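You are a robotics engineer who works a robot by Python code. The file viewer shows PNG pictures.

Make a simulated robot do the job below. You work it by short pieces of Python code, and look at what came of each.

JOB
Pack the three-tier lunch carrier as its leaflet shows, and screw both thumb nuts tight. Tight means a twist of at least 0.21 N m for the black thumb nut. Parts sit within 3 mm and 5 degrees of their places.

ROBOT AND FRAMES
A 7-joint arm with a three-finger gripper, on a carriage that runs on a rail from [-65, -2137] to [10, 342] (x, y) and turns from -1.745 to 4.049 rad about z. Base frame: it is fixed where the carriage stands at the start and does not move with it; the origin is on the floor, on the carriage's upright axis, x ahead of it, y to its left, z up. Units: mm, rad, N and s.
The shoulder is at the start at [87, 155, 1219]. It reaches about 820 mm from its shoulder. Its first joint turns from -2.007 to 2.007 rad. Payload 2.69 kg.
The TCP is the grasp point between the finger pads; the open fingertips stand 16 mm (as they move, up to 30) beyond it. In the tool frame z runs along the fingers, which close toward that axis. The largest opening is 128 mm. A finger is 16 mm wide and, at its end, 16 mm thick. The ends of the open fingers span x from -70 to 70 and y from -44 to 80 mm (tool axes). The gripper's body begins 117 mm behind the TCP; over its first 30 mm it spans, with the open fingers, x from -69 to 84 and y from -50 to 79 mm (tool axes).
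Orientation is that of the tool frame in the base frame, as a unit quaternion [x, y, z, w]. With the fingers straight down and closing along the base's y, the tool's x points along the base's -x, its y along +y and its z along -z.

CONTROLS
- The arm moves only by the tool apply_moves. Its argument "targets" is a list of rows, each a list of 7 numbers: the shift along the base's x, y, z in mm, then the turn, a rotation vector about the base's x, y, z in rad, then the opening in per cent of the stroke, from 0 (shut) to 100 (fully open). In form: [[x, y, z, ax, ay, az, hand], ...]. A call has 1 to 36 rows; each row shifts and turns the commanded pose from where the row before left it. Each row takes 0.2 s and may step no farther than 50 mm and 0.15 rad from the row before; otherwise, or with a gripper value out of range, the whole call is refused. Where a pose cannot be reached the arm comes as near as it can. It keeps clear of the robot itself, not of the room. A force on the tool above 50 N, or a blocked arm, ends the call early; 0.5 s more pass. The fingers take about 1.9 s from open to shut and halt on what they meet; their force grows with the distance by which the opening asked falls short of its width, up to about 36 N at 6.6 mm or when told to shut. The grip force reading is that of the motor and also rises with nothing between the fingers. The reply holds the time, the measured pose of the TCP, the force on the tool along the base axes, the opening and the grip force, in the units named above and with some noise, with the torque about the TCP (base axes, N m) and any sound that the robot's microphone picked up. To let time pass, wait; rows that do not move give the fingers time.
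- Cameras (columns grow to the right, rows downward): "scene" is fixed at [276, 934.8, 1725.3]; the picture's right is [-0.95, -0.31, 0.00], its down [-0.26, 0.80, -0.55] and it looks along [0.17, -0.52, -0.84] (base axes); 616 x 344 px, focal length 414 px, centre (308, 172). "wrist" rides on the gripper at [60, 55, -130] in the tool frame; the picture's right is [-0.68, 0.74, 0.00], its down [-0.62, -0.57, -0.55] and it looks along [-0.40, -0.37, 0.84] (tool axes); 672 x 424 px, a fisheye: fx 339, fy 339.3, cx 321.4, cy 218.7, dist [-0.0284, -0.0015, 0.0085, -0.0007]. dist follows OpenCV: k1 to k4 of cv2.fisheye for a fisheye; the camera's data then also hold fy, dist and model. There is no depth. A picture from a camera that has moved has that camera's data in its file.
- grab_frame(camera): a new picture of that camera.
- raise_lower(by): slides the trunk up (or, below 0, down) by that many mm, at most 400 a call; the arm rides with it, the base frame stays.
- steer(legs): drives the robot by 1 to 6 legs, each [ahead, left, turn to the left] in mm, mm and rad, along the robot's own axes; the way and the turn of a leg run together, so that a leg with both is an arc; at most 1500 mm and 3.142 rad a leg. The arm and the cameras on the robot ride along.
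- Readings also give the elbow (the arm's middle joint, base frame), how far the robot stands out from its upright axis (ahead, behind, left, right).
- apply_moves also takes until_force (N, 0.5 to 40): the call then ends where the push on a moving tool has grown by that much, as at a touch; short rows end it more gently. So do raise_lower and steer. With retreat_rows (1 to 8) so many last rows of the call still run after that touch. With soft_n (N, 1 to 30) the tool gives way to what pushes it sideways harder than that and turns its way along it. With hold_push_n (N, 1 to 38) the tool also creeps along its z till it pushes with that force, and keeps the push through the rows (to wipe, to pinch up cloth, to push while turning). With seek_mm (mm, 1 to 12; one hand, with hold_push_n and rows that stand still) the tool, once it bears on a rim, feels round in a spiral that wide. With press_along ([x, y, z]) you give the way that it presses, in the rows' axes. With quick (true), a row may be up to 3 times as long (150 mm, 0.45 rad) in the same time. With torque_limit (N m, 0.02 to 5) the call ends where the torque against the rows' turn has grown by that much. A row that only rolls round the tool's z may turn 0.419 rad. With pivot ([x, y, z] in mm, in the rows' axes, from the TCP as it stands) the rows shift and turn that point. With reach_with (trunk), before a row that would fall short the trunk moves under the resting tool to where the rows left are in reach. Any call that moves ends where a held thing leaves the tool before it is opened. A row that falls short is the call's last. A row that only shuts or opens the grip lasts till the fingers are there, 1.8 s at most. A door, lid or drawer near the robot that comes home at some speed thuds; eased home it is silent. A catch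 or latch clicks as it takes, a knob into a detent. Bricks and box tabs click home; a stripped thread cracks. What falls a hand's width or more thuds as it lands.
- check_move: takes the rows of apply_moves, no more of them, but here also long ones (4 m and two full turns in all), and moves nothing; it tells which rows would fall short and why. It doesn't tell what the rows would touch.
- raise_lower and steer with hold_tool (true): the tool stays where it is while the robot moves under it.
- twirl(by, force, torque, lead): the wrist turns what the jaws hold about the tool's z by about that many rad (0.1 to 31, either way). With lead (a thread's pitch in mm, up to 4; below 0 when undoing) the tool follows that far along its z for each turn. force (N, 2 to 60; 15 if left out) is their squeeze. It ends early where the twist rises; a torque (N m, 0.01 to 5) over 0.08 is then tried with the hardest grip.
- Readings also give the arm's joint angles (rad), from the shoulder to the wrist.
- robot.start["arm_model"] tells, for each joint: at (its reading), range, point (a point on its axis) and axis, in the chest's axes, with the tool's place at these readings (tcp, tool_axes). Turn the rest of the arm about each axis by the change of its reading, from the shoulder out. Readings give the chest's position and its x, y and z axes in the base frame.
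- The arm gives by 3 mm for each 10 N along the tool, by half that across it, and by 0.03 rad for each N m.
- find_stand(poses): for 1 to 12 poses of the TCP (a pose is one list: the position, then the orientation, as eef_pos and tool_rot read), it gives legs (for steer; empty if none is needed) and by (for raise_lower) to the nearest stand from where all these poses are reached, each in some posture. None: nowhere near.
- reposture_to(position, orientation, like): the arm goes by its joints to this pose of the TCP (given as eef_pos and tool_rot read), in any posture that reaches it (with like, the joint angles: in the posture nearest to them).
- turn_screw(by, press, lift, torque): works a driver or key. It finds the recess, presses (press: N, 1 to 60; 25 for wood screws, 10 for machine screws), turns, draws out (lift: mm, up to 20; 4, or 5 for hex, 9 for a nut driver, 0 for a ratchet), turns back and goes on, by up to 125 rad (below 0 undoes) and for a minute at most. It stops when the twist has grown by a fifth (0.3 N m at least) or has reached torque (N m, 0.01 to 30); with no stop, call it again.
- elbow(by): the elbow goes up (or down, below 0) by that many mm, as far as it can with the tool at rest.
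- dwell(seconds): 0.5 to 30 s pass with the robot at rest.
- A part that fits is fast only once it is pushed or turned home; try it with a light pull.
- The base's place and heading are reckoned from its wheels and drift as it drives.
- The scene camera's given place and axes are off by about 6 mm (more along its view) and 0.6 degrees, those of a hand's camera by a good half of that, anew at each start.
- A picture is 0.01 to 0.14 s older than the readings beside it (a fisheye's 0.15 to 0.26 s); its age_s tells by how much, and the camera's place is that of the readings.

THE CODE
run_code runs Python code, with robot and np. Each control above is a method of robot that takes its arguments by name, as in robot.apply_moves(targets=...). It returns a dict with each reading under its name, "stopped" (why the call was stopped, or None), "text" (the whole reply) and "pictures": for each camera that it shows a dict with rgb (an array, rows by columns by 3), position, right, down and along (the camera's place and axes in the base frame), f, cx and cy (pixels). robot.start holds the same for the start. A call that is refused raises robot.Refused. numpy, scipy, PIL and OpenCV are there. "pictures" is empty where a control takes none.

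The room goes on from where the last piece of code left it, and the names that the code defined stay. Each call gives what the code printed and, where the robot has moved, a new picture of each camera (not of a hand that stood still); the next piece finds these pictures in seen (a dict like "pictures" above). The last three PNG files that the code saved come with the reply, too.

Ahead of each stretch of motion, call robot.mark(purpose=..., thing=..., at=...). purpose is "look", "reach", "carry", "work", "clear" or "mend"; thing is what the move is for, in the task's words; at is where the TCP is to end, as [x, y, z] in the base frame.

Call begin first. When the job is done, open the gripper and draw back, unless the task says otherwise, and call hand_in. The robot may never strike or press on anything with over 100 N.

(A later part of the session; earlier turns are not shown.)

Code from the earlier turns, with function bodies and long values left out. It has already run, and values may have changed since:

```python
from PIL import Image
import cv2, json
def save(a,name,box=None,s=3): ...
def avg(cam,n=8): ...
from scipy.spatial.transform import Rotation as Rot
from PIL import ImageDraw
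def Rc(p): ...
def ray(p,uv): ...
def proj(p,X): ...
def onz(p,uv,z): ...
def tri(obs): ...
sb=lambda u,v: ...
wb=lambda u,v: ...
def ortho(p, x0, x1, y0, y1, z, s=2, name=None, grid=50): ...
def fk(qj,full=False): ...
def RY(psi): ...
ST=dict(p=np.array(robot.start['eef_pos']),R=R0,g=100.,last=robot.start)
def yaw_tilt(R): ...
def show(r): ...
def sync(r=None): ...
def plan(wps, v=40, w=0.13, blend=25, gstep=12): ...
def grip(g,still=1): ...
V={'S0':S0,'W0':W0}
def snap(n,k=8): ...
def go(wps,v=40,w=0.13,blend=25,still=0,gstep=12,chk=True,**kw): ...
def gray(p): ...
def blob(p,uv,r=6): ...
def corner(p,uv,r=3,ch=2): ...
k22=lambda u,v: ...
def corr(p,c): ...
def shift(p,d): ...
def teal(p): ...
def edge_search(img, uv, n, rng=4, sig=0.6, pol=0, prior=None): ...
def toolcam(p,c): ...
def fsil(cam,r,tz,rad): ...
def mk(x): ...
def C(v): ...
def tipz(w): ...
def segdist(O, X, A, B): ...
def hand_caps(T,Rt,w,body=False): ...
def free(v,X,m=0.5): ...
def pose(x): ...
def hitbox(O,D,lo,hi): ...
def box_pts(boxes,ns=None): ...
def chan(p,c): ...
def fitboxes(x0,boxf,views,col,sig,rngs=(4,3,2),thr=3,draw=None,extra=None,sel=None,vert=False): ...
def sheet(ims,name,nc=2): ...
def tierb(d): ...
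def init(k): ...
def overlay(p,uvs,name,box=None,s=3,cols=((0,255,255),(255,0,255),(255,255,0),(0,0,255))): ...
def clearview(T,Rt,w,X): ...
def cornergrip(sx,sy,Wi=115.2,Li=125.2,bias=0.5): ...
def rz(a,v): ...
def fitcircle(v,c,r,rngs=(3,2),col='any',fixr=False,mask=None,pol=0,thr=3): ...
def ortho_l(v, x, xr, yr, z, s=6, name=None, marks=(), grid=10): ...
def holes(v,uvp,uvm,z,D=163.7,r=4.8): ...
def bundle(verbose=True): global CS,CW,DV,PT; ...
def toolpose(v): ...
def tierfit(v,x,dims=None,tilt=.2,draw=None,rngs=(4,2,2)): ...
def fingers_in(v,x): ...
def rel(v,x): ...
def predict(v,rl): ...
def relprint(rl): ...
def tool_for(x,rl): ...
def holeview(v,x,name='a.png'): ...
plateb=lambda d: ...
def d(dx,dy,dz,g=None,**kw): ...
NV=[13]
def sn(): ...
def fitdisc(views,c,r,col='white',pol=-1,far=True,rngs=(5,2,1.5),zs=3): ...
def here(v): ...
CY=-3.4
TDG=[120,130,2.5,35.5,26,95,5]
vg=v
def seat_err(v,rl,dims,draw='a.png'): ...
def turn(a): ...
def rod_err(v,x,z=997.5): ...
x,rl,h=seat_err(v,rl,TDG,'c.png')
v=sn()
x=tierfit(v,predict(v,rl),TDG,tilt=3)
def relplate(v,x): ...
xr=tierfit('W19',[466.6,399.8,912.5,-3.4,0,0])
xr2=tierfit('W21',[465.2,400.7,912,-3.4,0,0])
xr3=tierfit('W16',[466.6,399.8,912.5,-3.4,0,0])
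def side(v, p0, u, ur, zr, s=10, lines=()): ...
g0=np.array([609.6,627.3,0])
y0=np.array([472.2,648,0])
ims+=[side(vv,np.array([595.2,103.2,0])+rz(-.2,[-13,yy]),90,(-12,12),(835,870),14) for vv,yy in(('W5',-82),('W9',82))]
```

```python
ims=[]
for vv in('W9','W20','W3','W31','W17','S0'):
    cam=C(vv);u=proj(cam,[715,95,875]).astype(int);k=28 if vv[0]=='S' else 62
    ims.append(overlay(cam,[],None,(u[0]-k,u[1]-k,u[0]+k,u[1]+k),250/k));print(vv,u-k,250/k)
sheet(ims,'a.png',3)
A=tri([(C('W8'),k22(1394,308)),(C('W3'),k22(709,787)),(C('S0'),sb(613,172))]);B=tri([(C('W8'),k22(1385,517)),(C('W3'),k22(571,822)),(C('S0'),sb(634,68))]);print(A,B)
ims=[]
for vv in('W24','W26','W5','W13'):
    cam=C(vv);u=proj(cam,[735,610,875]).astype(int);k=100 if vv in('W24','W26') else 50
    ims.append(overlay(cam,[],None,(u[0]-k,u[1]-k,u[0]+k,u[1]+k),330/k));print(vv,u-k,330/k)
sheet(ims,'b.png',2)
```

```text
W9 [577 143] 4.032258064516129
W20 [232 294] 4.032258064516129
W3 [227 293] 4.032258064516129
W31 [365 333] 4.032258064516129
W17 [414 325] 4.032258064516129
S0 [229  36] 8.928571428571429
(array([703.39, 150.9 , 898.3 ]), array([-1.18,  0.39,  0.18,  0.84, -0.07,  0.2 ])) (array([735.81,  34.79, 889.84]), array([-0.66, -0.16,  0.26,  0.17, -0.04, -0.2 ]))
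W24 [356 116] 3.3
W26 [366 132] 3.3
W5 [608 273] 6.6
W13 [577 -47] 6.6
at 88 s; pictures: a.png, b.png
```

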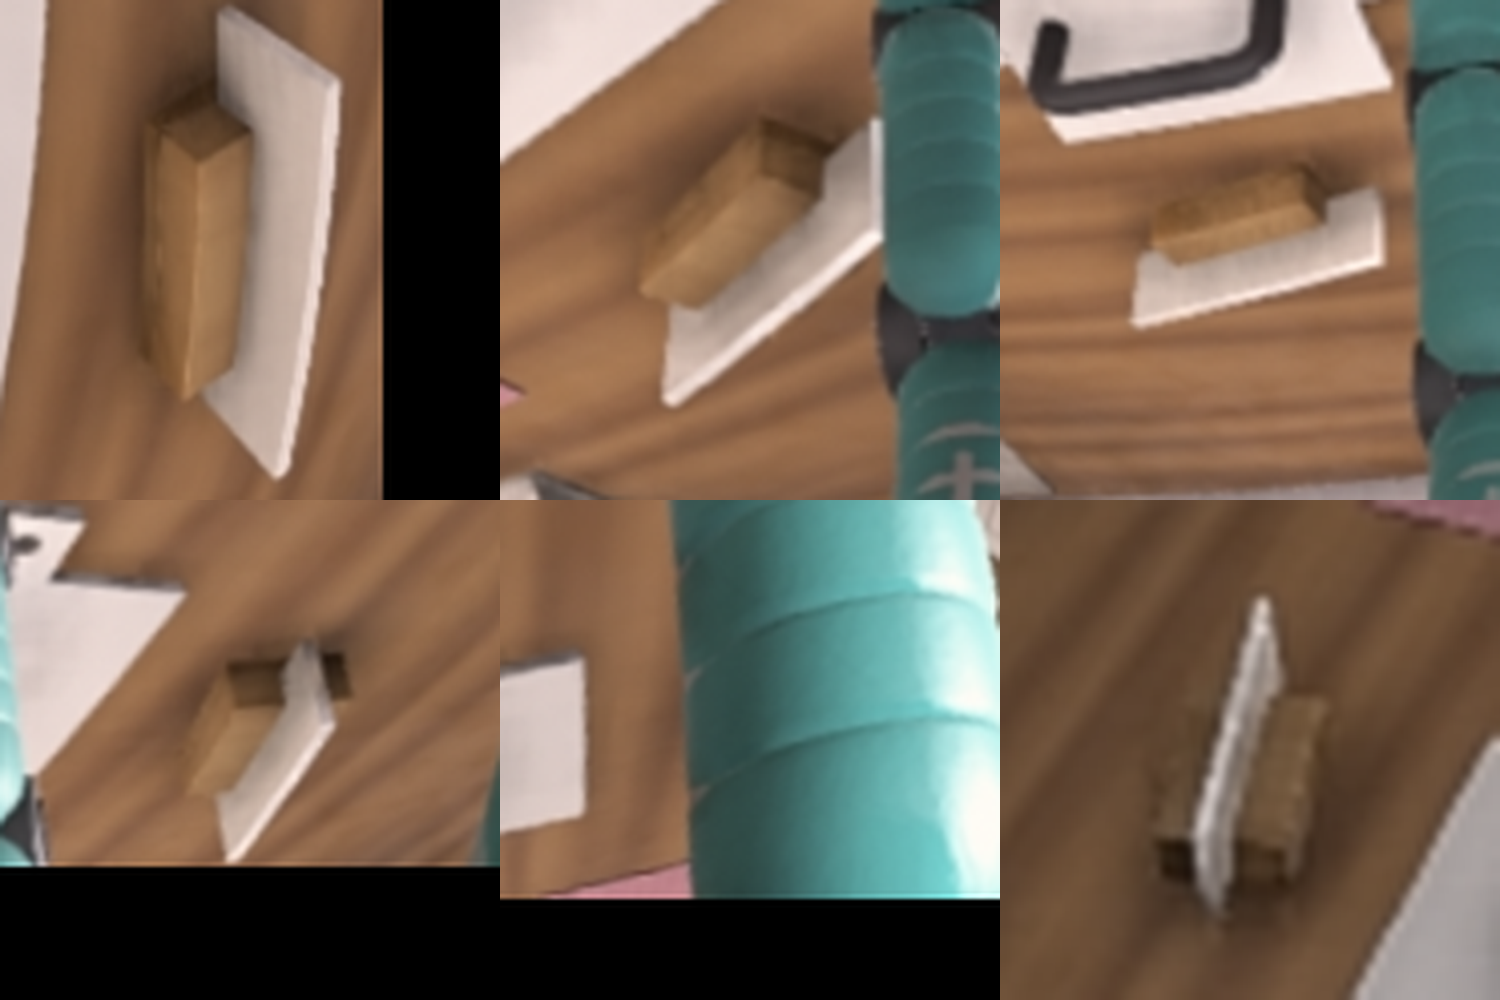

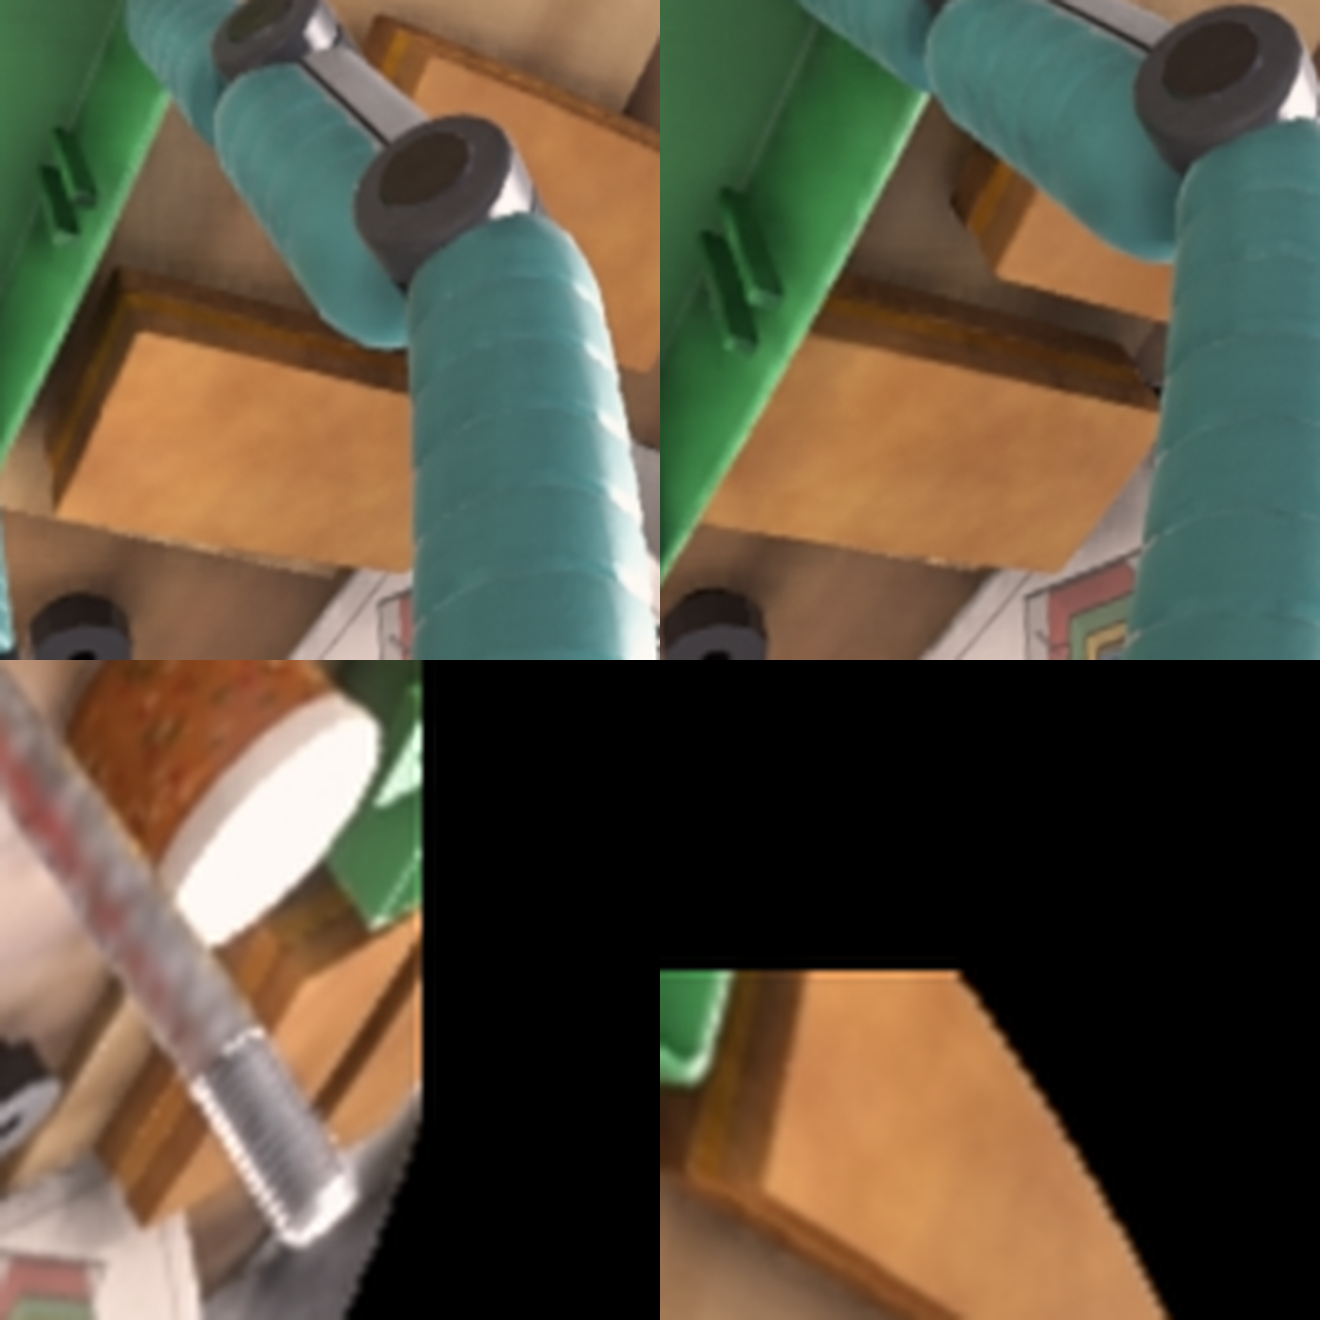

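```python
def cr(o,s,u,v): return np.array([o[0]+u/s-.5,o[1]+v/s-.5])
f9=lambda u,v:(C('W9'),cr((577,143),4.032,u,v));f20=lambda u,v:(C('W20'),cr((232,294),4.032,u-500,v));f3=lambda u,v:(C('W3'),cr((227,293),4.032,u-1000,v));f31=lambda u,v:(C('W31'),cr((365,333),4.032,u,v-500));fs=lambda u,v:(C('S0'),cr((229,36),8.929,u-1000,v-500))
A=tri([f9(334,83),f20(878,236),f3(1382,261),f31(329,725)]);B=tri([f9(282,474),f20(671,401),f3(1135,324),f31(233,859),fs(1263,602)]);Ab=tri([f9(219,12),f20(871,121),f3(1378,188),f31(304,642)])
print(A,B,Ab,np.linalg.norm(A[0]-B[0]),sep='\n')
print('holder',tri([f9(199,163),f20(763,172),f3(1300,198),f31(233,708),fs(1291,846)]),tri([f9(186,400),f20(642,292),f3(1153,245),f31(186,795),fs(1324,703)]),tri([f9(251,130),f20(820,196),f3(1326,221),f31(285,704)]),sep='\n')
m=(A[0]+B[0])/2;dl=A[0]-B[0]
divb=lambda d:[((-d[0]/2,-d[1]/2,-d[2]),(d[0]/2,d[1]/2,0))]
XD=fitboxes([*m,np.degrees(np.arctan2(dl[1],dl[0])),0,0,112,4,34],divb,['W8','W9','W20','W3','W31','W2'],'white',[5,5,5,3,.1,2,3,1.5,5],rngs=(3,2,1.5),thr=8,vert=True,sel=lambda v,P,uv:(P[:,2]>-1)|(np.abs(P[:,0])>42),draw='a.png')
SW=[]
for c in([741,580,882,1],[775,655,882,2]):
    SW.append(fitboxes([*c,0,0,100,51,30],divb,['W2','W3','W7','W24','W26','S27','W27'],'any',[5,5,5,3,.05,.05,3,3,3],rngs=(5,3,2),thr=5,draw='b.png' if c[0]<750 else 'c.png'))
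```

```text
(array([710.76, 146.44, 892.75]), array([ 1.7 , -0.24,  0.11, -2.86, -0.81,  0.83, -0.33,  0.25]))
(array([734.02,  37.  , 891.51]), array([ 0.91, -0.42, -0.22, -1.72, -0.01,  0.62, -0.02, -0.29,  0.23, -0.47]))
(array([709.39, 145.75, 858.55]), array([ 1.54, -0.07,  0.2 , -1.91, -0.61,  0.69, -0.57, -0.14]))
111.90016695267386
holder
(array([693.52, 121.02, 870.13]), array([ 0.29, -0.58, -1.58, -1.94,  0.09,  0.96,  0.14, -0.44, -0.19, -0.39]))
(array([707.59,  54.67, 871.37]), array([ 0.72, -0.6 , -0.3 , -2.24,  0.1 ,  0.59, -0.18, -0.12,  0.06, -0.68]))
(array([711.23, 124.54, 870.41]), array([ 0.76, -0.61, -0.37, -1.81, -0.5 ,  1.38, -0.43, -0.35]))
fit [726.15  88.77 886.55 101.78   0.01   0.37 107.1    9.56  30.3 ] 
 sd [0.44 0.36 0.56 0.19 0.1  0.78 0.84 0.8  0.75] n [63, 61, 39, 53, 15, 65] med 0.23257008398751133
fit [736.94 582.51 890.51   1.15  -0.02   0.    92.79  47.37  34.11] 
 sd [0.16 0.06 0.27 0.15 0.05 0.05 0.48 0.36 0.55] n [46, 95, 98, 35, 46, 97, 93] med 0.3782555621383793
fit [763.92 655.81 888.61   1.49  -0.04  -0.02 107.91  49.71  27.86] 
 sd [0.2  0.09 0.23 0.13 0.09 0.06 0.52 0.24 0.46] n [0, 77, 102, 60, 23, 96, 19] med 0.4000793412460654
at 88 s; pictures: a.png
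```

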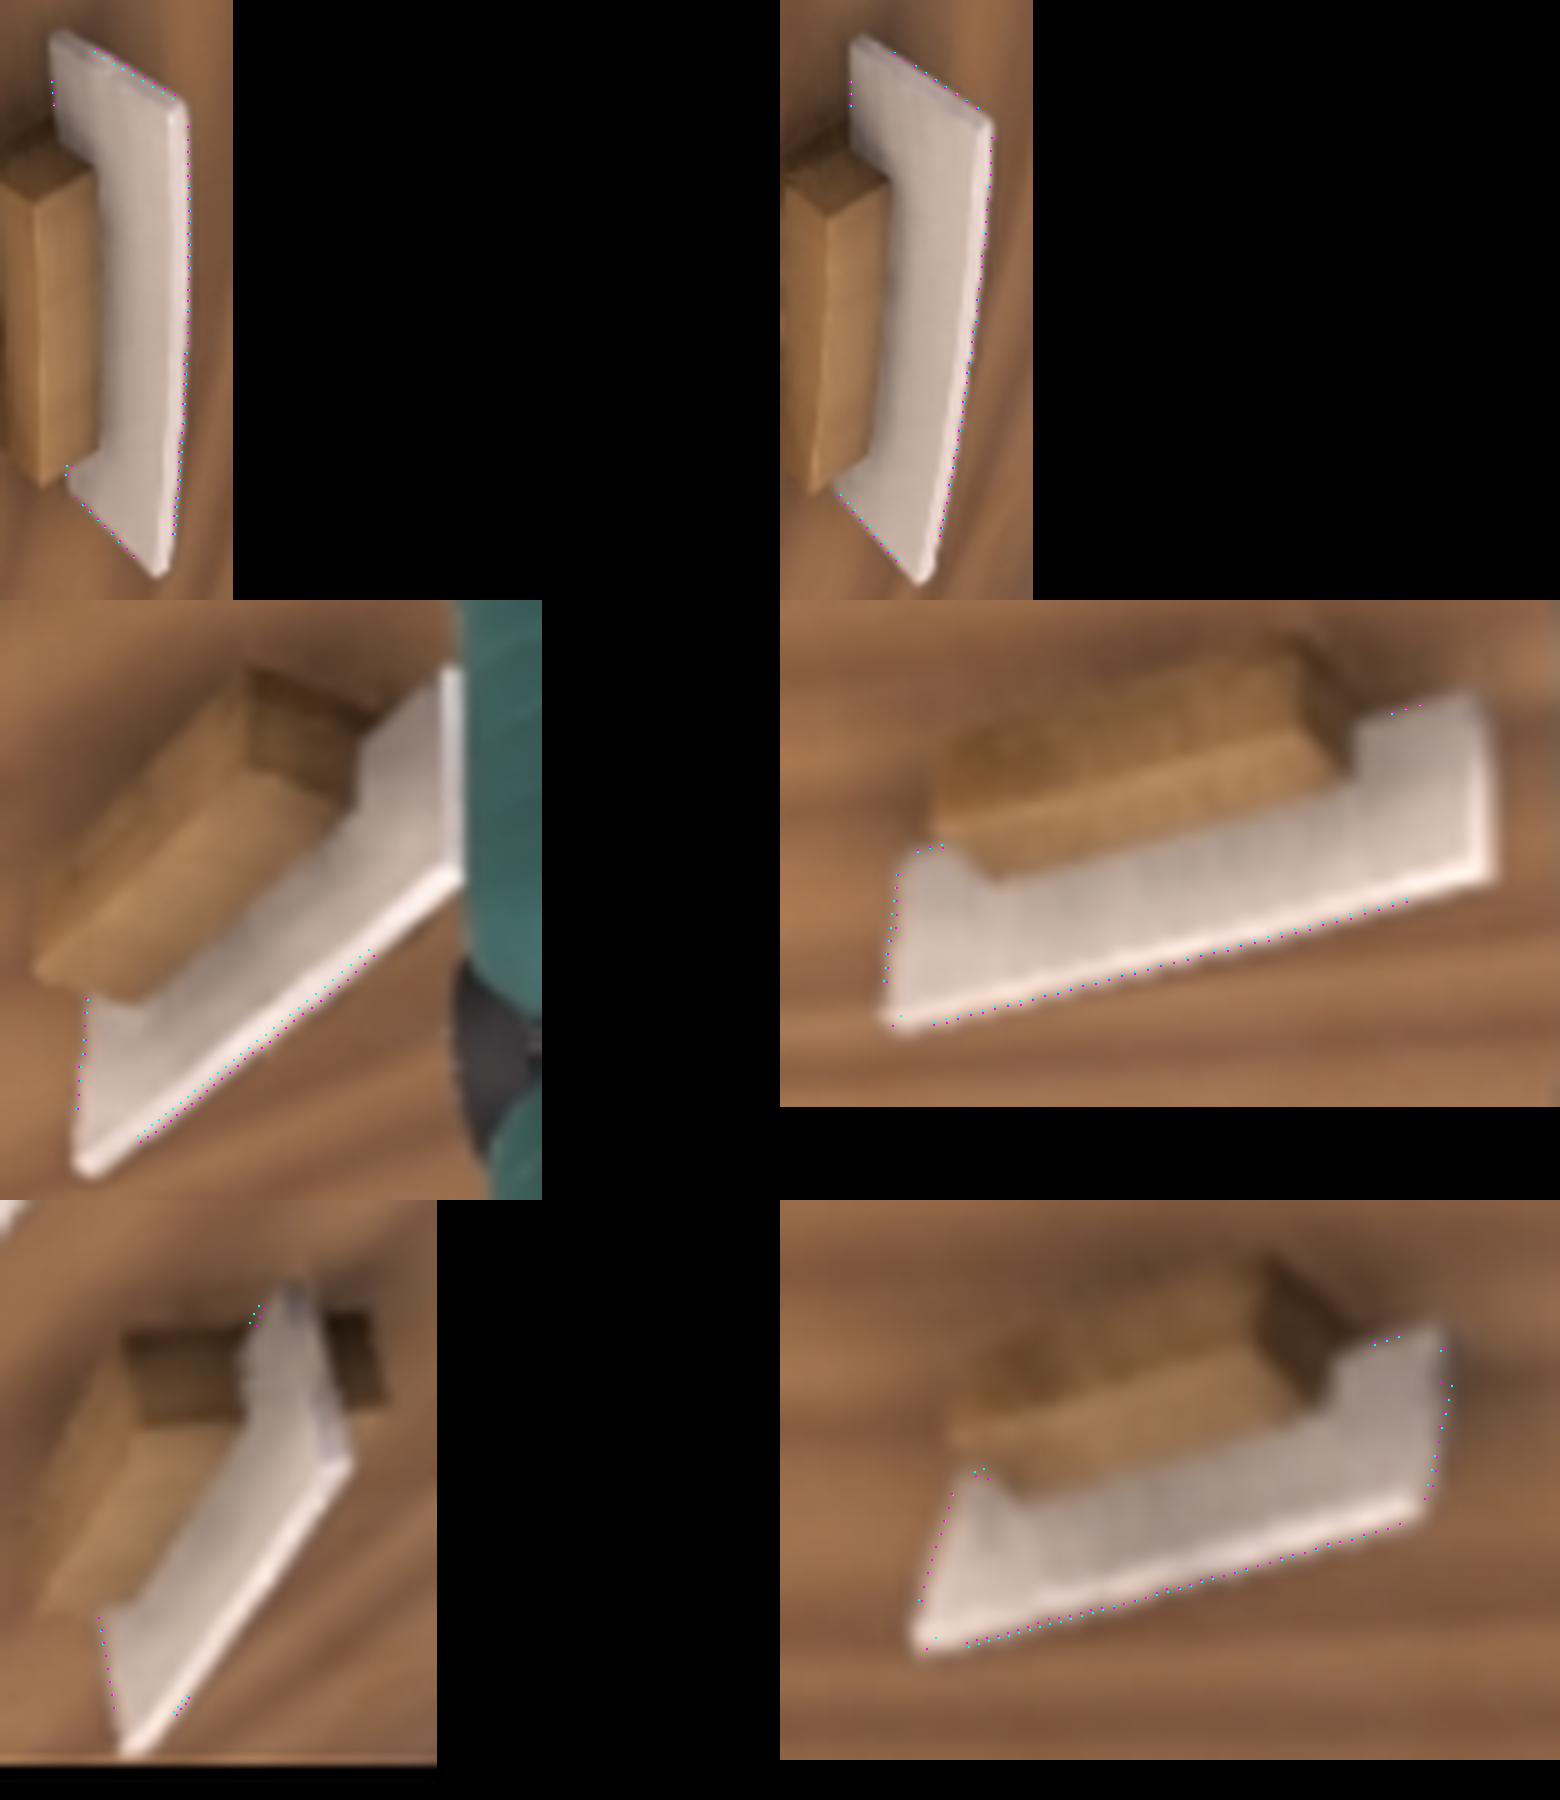

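```python
def lean(deg,az):
    # wrist leans toward azimuth az
    return Rot.from_rotvec(np.radians(deg)*np.array([-np.sin(np.radians(az)),np.cos(np.radians(az)),0]))
here('W31');p=ST['p'].copy();ST['g']=95
robot.mark(purpose='clear',thing='green tier',at=[p[0],p[1],1000])
r=grip(76,0)
RD=lean(14,102)*RY(-18);DC=np.array([722.4,91.7,891.])
def div_tcp(c,az,R,depth): return c+rz(az-90,[3.1,0])-[0,0,depth]-R.apply([0,0,28.4])
hv=div_tcp(DC,102,RD,-14)
robot.mark(purpose='reach',thing='divider',at=list(div_tcp(DC,102,RD,16)))
r=go([(p+[0,0,48],None,68),([585,385,1000],None,48),(hv+[-5,10,25],RD,24),(hv,RD,22)],v=38,blend=25,still=2)
v=sn();save(V[v]['rgb'],'a.png',(180,20,480,340),3.5)
```

```text
t 89.1 pos [483.5, 399.7, 952.6] cmd [482.7  399.73 952.35] yaw,ry,rx [-33.46   0.22   0.07] F [0.7, 0.2, 0.4] M [0.01, -0.01, 0.02] w 97.4 ff 0.1 stop None
    mean force: [0.18, 0.04, 0.03]
    joint angles: [-0.801, 0.965, 0.658, 2.171, -0.087, 0.363, 0.321]
    joints allow a turn about the tool's z of: [2.793, -3.665]
t 92.7 pos [726.1, 98.6, 931.5] cmd [724.    99.06 932.56] yaw,ry,rx [-18.65  -2.78 -13.61] F [1.3, 0.0, -0.3] M [0.0, -0.05, 0.0] w 28.4 ff 0.0 stop None
    mean force: [0.39, -0.29, 0.06]
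    joint angles: [0.075, 0.243, 1.323, 0.705, -0.569, 1.178, -0.206]
    joints allow a turn about the tool's z of: [3.491, -2.793]
at 93 s; pictures: scene, wrist, a.png
```

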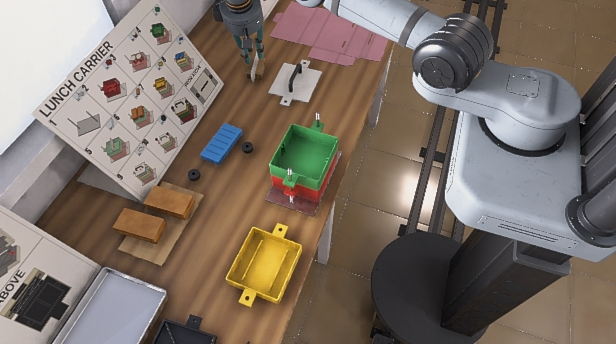

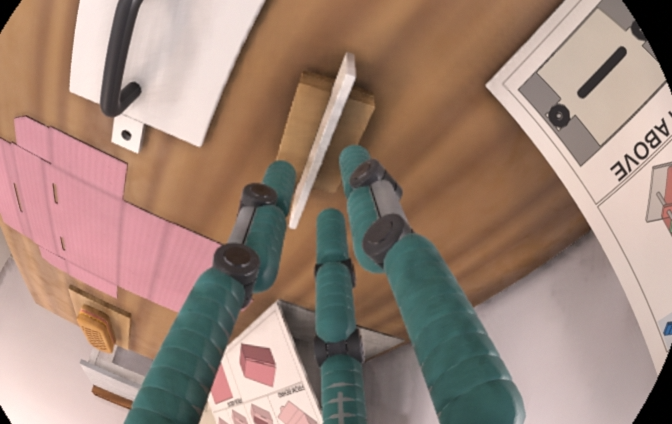

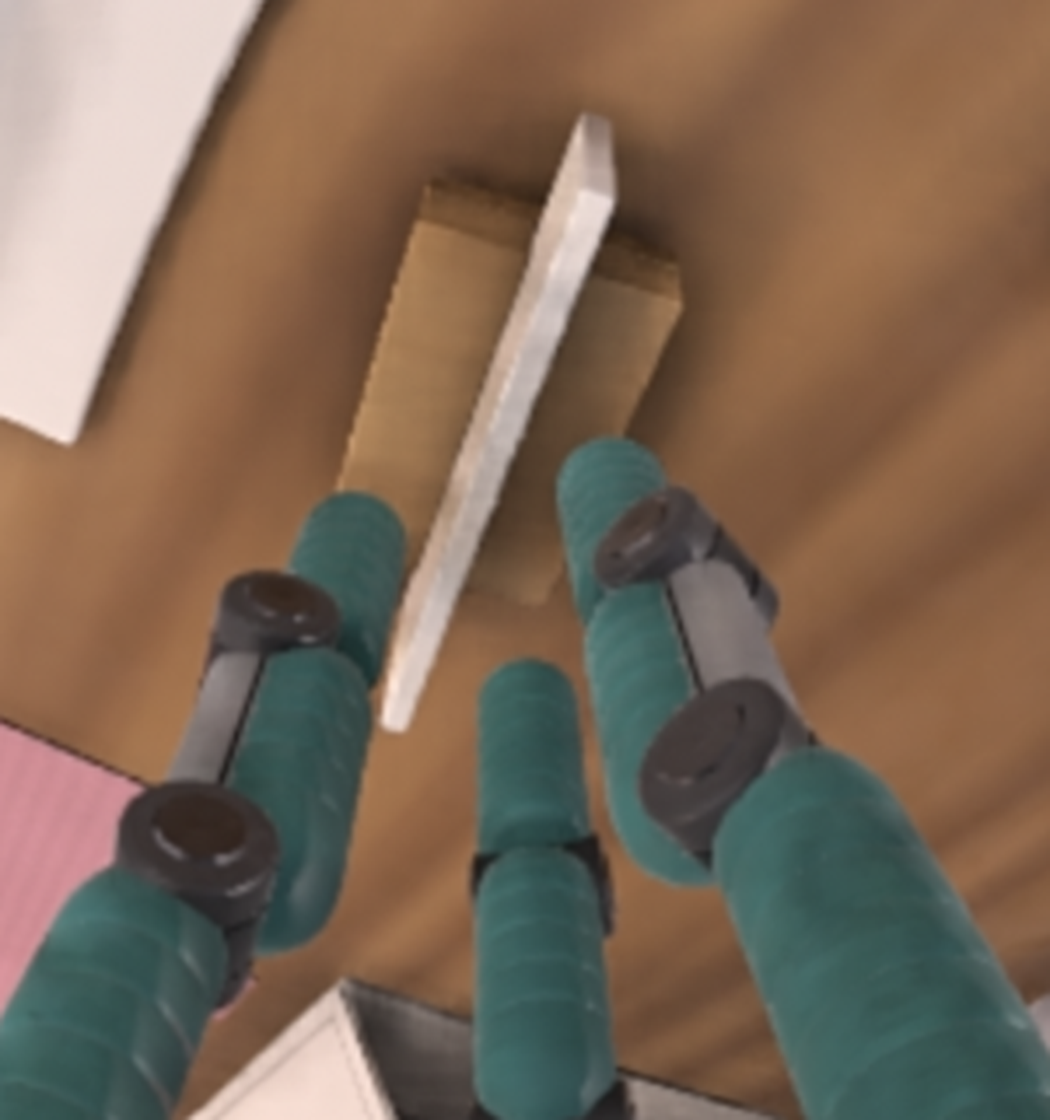

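```python
print(onz(C(v),[cr((180,20),3.5,598,194),cr((180,20),3.5,393,730)],891),onz(C(v),cr((180,20),3.5,597,115),858))
xd=fitboxes([*DC,102,0,0,112,4,33],divb,[v],'white',[5,5,1,3,.3,2,3,1.5,1],rngs=(6,3,2,1.5),thr=8,vert=True,sel=lambda v,P,uv:(P[:,2]>-1)|(np.abs(P[:,0])>42),draw='a.png')
fingers_in(v,xd)
ortho_l(v,[*xd[:3],xd[3]-90,0,0],(-30,30),(-70,70),0,10,'b.png');
```

```text
[[710.8  149.23 891.  ]
 [734.01  38.11 891.  ]] [710.31 149.99 858.  ]
fit [722.31  94.23 890.99 101.71  -0.02   0.62 112.39   4.89  33.03] 
 sd [0.38 1.54 1.   0.07 0.3  0.52 2.97 0.33 1.  ] n [62] med 0.07414213795718412
finger tips in part frame
 [[ 16.97 -15.27   6.86]
 [ -1.81  18.01  11.12]
 [-20.38 -15.3   16.03]]
at 93 s; pictures: a.png, b.png
```

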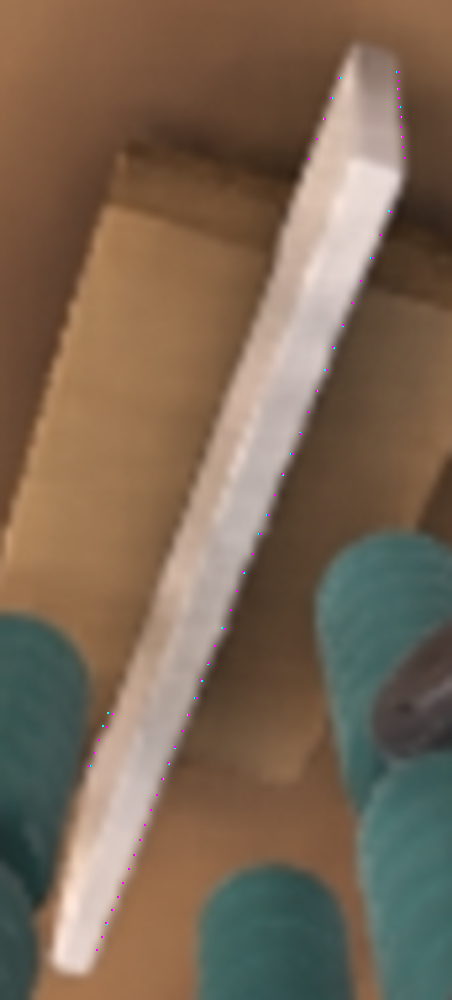

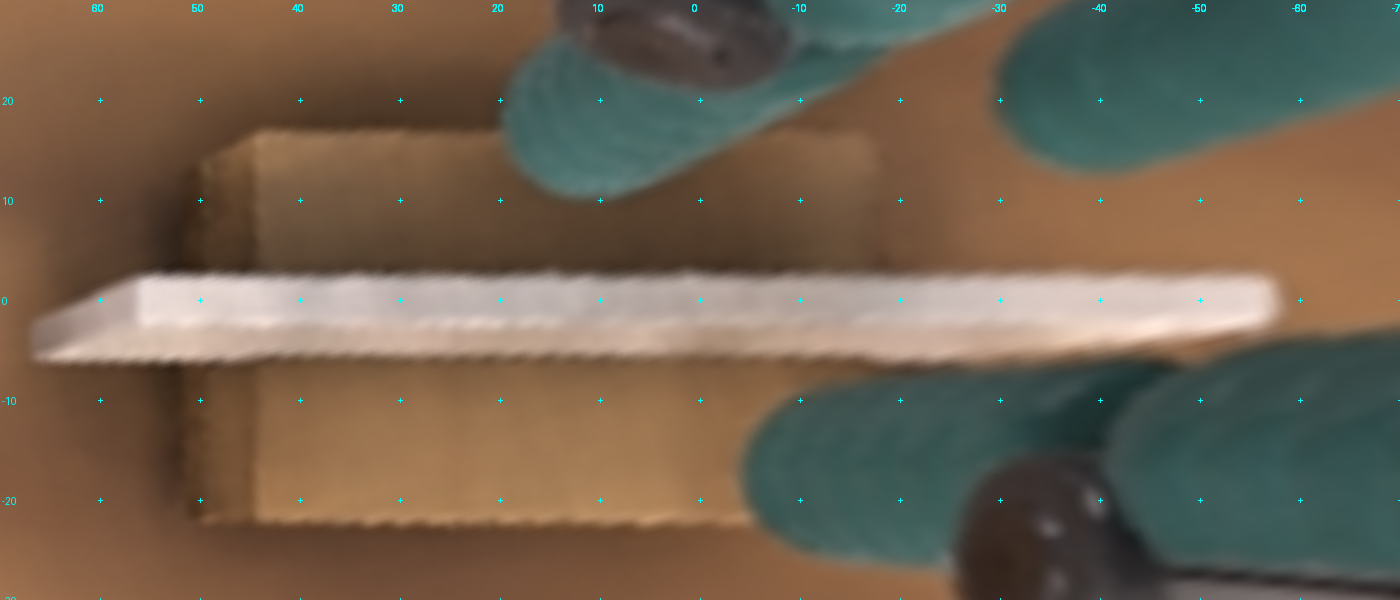

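```python
here(v);ST['R']=RD;RD=lean(14,101.75)*RY(-18.25)
DC=np.array([722.4,93.7,891.3])
def div_tcp(c,az,R,depth): return c+rz(az-90,[3.5,0])-[0,0,depth]-R.apply([0,0,28.7])
tg=div_tcp(DC+rz(101.75,[-3,0]),101.75,RD,15.5)
r=go([(tg,RD,15)],v=8,still=2)
v=sn();xd=fitboxes([*xd[:6],113,5,33],divb,[v],'white',[5,5,1,3,.3,2,.1,.1,.1],rngs=(5,3,2,1.5),thr=8,vert=True,sel=lambda v,P,uv:(P[:,2]>-1)|(np.abs(P[:,0])>42));F=fingers_in(v,xd)
if abs(F[:,1].mean()+3.5)<1.6:
    r=grip(6,1)
    robot.mark(purpose='carry',thing='divider',at=[474,404,968])
    r=d(0,0,30,v=10,still=2)
    v=sn();save(V[v]['rgb'],'a.png',(180,20,480,340),3.5)
```

```text
t 94.3 pos [725.4, 97.3, 903.3] cmd [725.02  98.27 903.65] yaw,ry,rx [-18.52  -2.69 -13.59] F [-0.3, 1.0, 1.0] M [0.0, 0.0, 0.02] w 19.9 ff 0.1 stop None
    mean force: [-0.21, 0.07, 0.18]
    joint angles: [0.093, 0.225, 1.396, 0.66, -0.564, 1.147, -0.185]
    joints allow a turn about the tool's z of: [3.316, -2.793]
fit [722.44  91.7  891.25 101.48  -0.12   0.42 113.     5.03  33.  ] 
 sd [0.29 0.42 1.05 0.1  0.32 0.28 0.1  0.1  0.1 ] n [47] med 0.11416614259493972
finger tips in part frame
 [[ 11.56 -12.08 -20.58]
 [ -3.62  14.81 -16.99]
 [-18.62 -12.14 -13.13]]
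t 95.3 pos [725.4, 97.3, 903.2] cmd [725.02  98.27 903.65] yaw,ry,rx [-18.52  -2.69 -13.59] F [0.3, -0.5, -0.1] M [-0.01, 0.0, -0.02] w 11.2 ff 16.7 stop None
    mean force: [0.43, 0.0, -0.08]
    joint angles: [0.093, 0.225, 1.396, 0.66, -0.564, 1.147, -0.185]
    joints allow a turn about the tool's z of: [3.316, -2.793]
t 96.8 pos [725.8, 95.5, 935.6] cmd [725.02  98.27 933.65] yaw,ry,rx [-18.78  -2.9  -13.52] F [-0.1, 0.9, -0.6] M [0.01, 0.02, 0.04] w 11.2 ff 16.0 stop None
    mean force: [-0.22, -0.11, -0.12]
    joint angles: [0.091, 0.229, 1.319, 0.696, -0.572, 1.196, -0.215]
    joints allow a turn about the tool's z of: [3.491, -2.793]
at 97 s; pictures: scene, wrist, a.png
```

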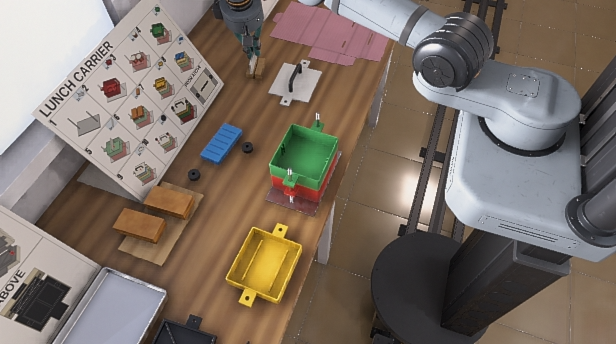

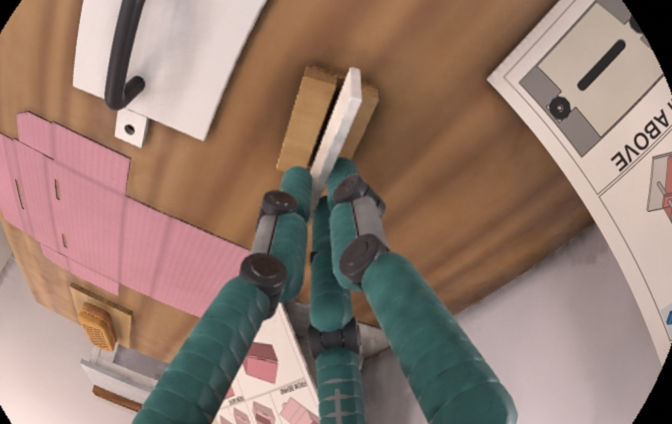

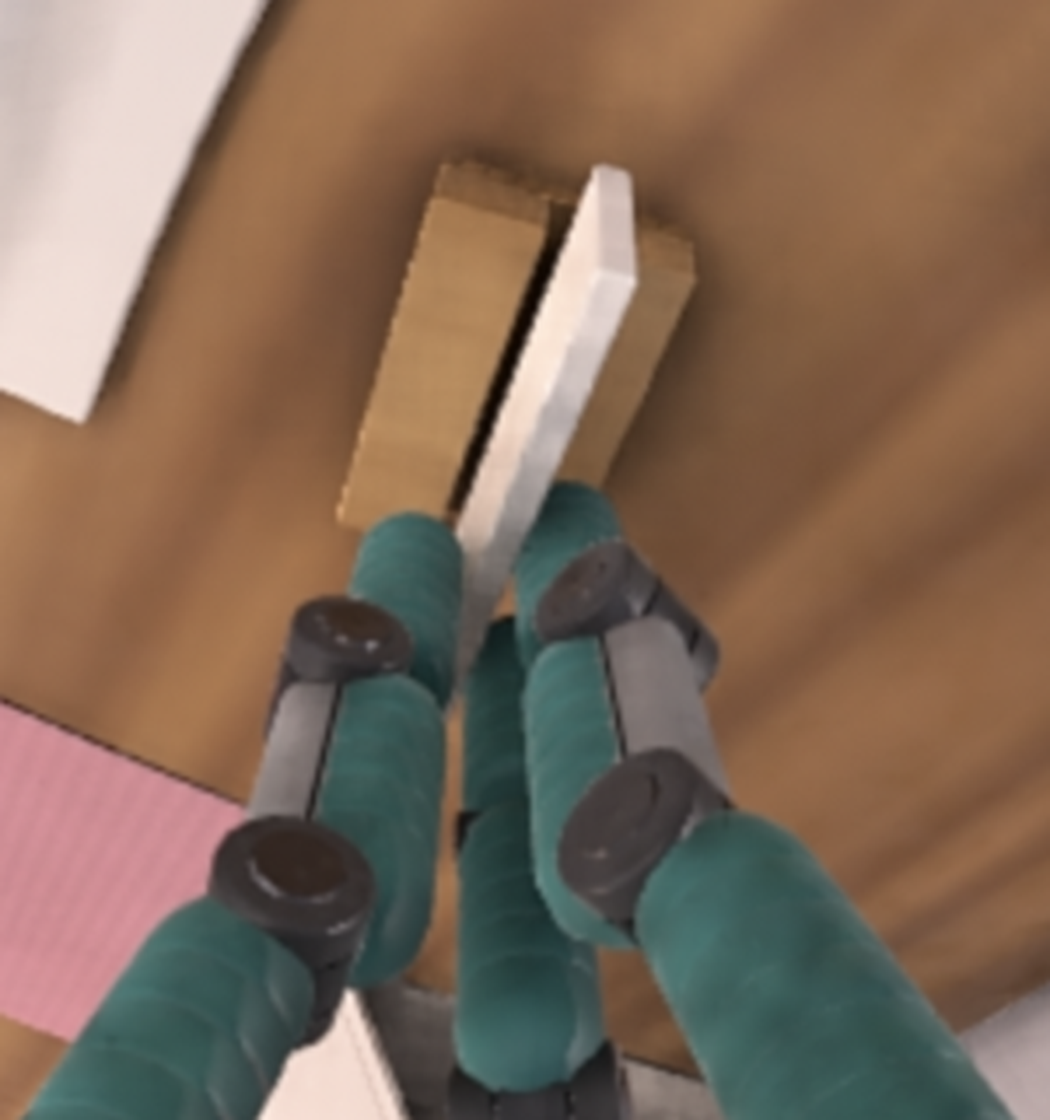

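```python
DD=[112.6,5,33]
def divfit(v,x,sig=(3,3,.5,2,.4,2),draw=None,rngs=(4,2,1.5)):
    cam=C(v);t,R=pose(x);P=np.array([[DD[0]/2,y,z] for z in(0,-DD[2]) for y in(-1,0,1)]);uv=proj(cam,t+R.apply(P));dd=proj(cam,t+R.apply(P+[0,.5,0]))-uv;n=np.c_[-dd[:,1],dd[:,0]];n/=np.linalg.norm(n,axis=1)[:,None]
    o,s=edge_search(chan(cam,'any'),uv,n,5,prior=4);m=uv+o[:,None]*n
    def ex(x):
        t,R=pose(x);return np.tile((((proj(cam,t+R.apply(P))-m)*n).sum(1)/1.)[s>4],6)
    x=fitboxes([*x[:6]]+DD,divb,[v],'white',list(sig)+[.02]*3,rngs=rngs,thr=6,vert=True,extra=ex,draw=draw,sel=lambda v,P,uv:(P[:,0]>10)&((P[:,2]>-1)|(P[:,0]>42)|(v!='W33')));print(' end res',ex(x)[:6]);return x
x33=divfit('W33',xd,(3,3,.3,2,.1,2));rd=rel('W33',x33);relprint(rd)
x=divfit(v,predict(v,rd));rd=rel(v,x);relprint(rd)
here(v);CAR=np.array([466.3,399.9])
a=tool_for([690,160,1005,80,0,0],rd);b=tool_for([575,385,1010,5,0,0],rd);c=tool_for([*CAR,1010,CY,0,0],rd);e=tool_for([*CAR,997,CY,0,0],rd)
r=go([(*a,None),(*b,None),(*c,None),(*e,None)],v=34,blend=25,still=3)
v=sn();x=divfit(v,predict(v,rd),draw='a.png');rd=rel(v,x);relprint(rd)
xg=tierfit(v,[*CAR,956,CY,0,0],TDG,draw='b.png')
def inpart(x,xg):
    t,R=pose(xg);t2,R2=pose(x);e=np.r_[R.inv().apply(t2-t),(R.inv()*R2).as_euler('ZYX',degrees=True)];print('in tier',e);return e
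e=inpart(x,xg)
```

```text
fit [722.38  92.42 891.26 101.78  -0.88   0.56 112.6    5.    33.  ] 
 sd [0.16 0.14 0.3  0.21 0.25 0.22 0.02 0.02 0.02] n [29] med 0.04944576612903261
 end res [-0.25  0.08  0.1  -0.11 -0.34 -0.08]
in hand [ 2.61 -1.38 11.89] [120.11 -14.64   0.41]
fit [723.51  91.7  923.53 101.84  -0.88   0.28 112.6    5.    33.  ] 
 sd [0.18 0.19 0.49 0.17 0.21 0.15 0.02 0.02 0.02] n [38] med 0.036211384267140066
 end res [-0.17 -0.09  0.01 -0.05 -0.04 -0.01]
in hand [ 2.53 -1.43 11.91] [120.15 -14.66   0.13]
t 101.4 pos [466.5, 397.6, 1007.1] cmd [ 469.11  396.85 1008.53] yaw,ry,rx [-123.48   14.93    0.59] F [0.5, -0.2, -1.1] M [0.0, -0.02, -0.01] w 10.4 ff 16.7 stop None
    mean force: [-0.08, 0.02, -0.38]
    joint angles: [-0.998, 1.189, 0.709, 1.737, -0.353, 1.117, 1.691]
    joints allow a turn about the tool's z of: [1.396, -4.887]
fit [463.06 399.84 994.08  -3.26  -0.57  -0.42 112.6    5.    33.  ] 
 sd [0.24 0.18 0.5  0.17 0.63 0.16 0.02 0.02 0.02] n [38] med 0.06098829452929372
 end res [-0.13 -0.31 -0.05 -0.13 -0.31 -0.05]
in hand [ 2.62 -1.49 11.91] [120.15 -15.34  -0.14]
fit [466.46 399.56 955.    -3.66   0.06   0.13 120.   130.01   1.97  35.5   26.01  94.7    5.  ] 
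 sd [0.1  0.05 0.2  0.05 0.11 0.09 0.05 0.05 0.2  0.05 0.05 0.14 0.05] n [173] med 0.10332566564190522
in tier [-3.45  0.15 39.08  0.4  -0.63 -0.54]
at 101 s; pictures: scene, wrist, a.png, b.png
```

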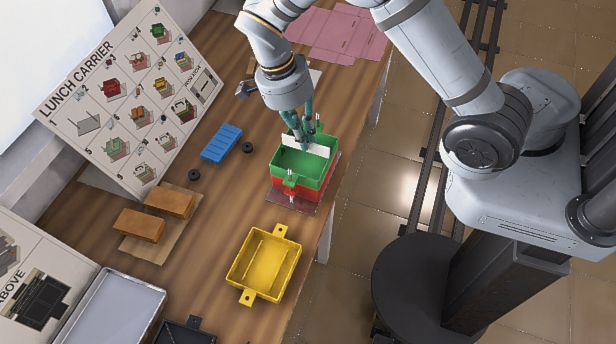

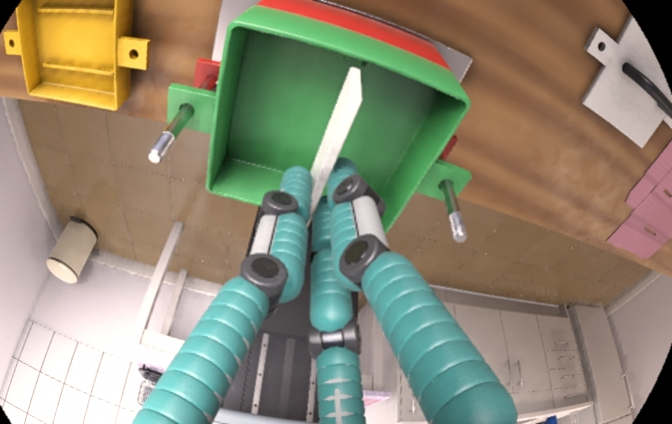

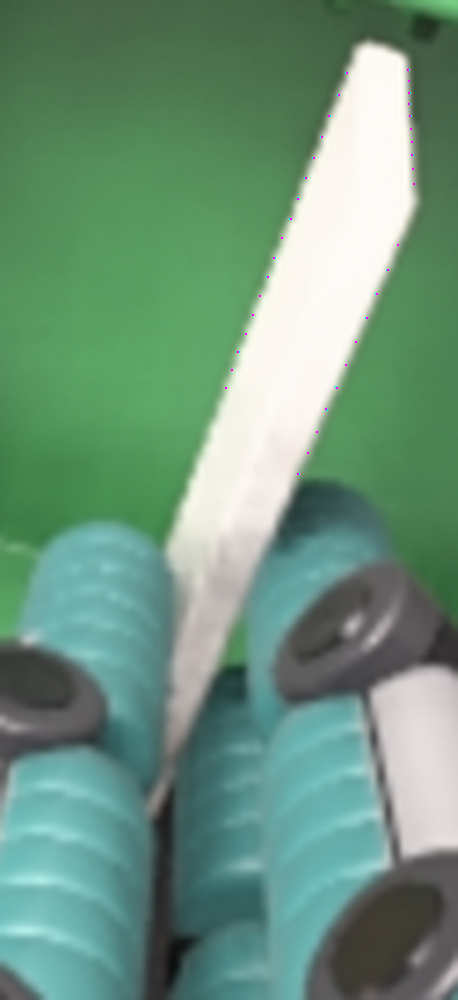

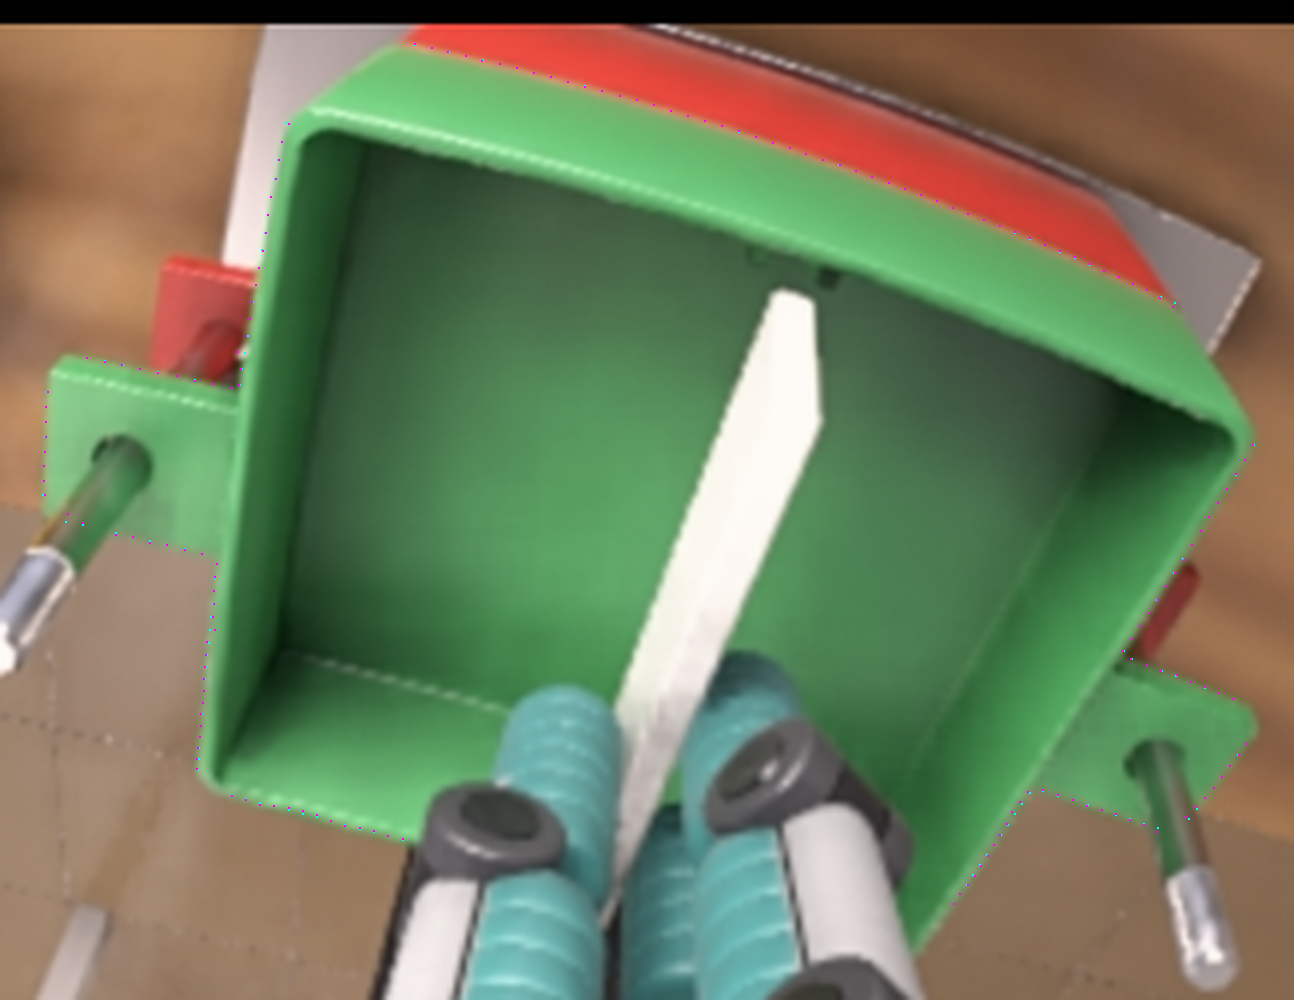

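```python
sv='S'+v[1:]
xs=fitboxes([*x[:6]]+DD,divb,[sv],'white',[3,.3,3,.1,3,.1,3,.02,3],rngs=(2,1.5,1.5),thr=8,vert=True,draw='a.png')
xgs=tierfit(sv,xg,TDG,tilt=.02,rngs=(2,1.5));inpart(xs,xgs)
sheet([ortho_l(v,xg,(40,70),(-15,15),-5,20,grid=5),ortho_l('W26',tierfit('W26',[608.8,627.2,922.3,-1.84,-.2,-.17],TDG),(40,70),(-15,15),-5,20,grid=5)],'b.png')
```

```text
fit [464.72 399.87 992.43  -3.25   1.    -0.41 112.91   5.    34.97] 
 sd [0.26 0.3  0.52 0.1  0.36 0.1  0.45 0.02 0.44] n [89] med 0.08263886267472507
fit [466.8  396.89 945.08  -3.36   0.06   0.12 119.99 130.01   2.5   35.51  26.    95.     4.99] 
 sd [0.31 0.86 1.34 0.17 0.02 0.02 0.05 0.05 0.05 0.05 0.05 0.05 0.05] n [155] med 0.16089509453370965
in tier [-2.29  2.96 47.34  0.11  0.94 -0.54]
fit [608.79 627.23 922.33  -1.84  -0.19  -0.17 120.   129.99   2.5   35.5   26.03  95.     5.  ] 
 sd [0.04 0.07 0.08 0.03 0.09 0.07 0.05 0.05 0.05 0.05 0.06 0.05 0.05] n [172] med 0.13331627679130376
at 101 s; pictures: a.png, b.png
```

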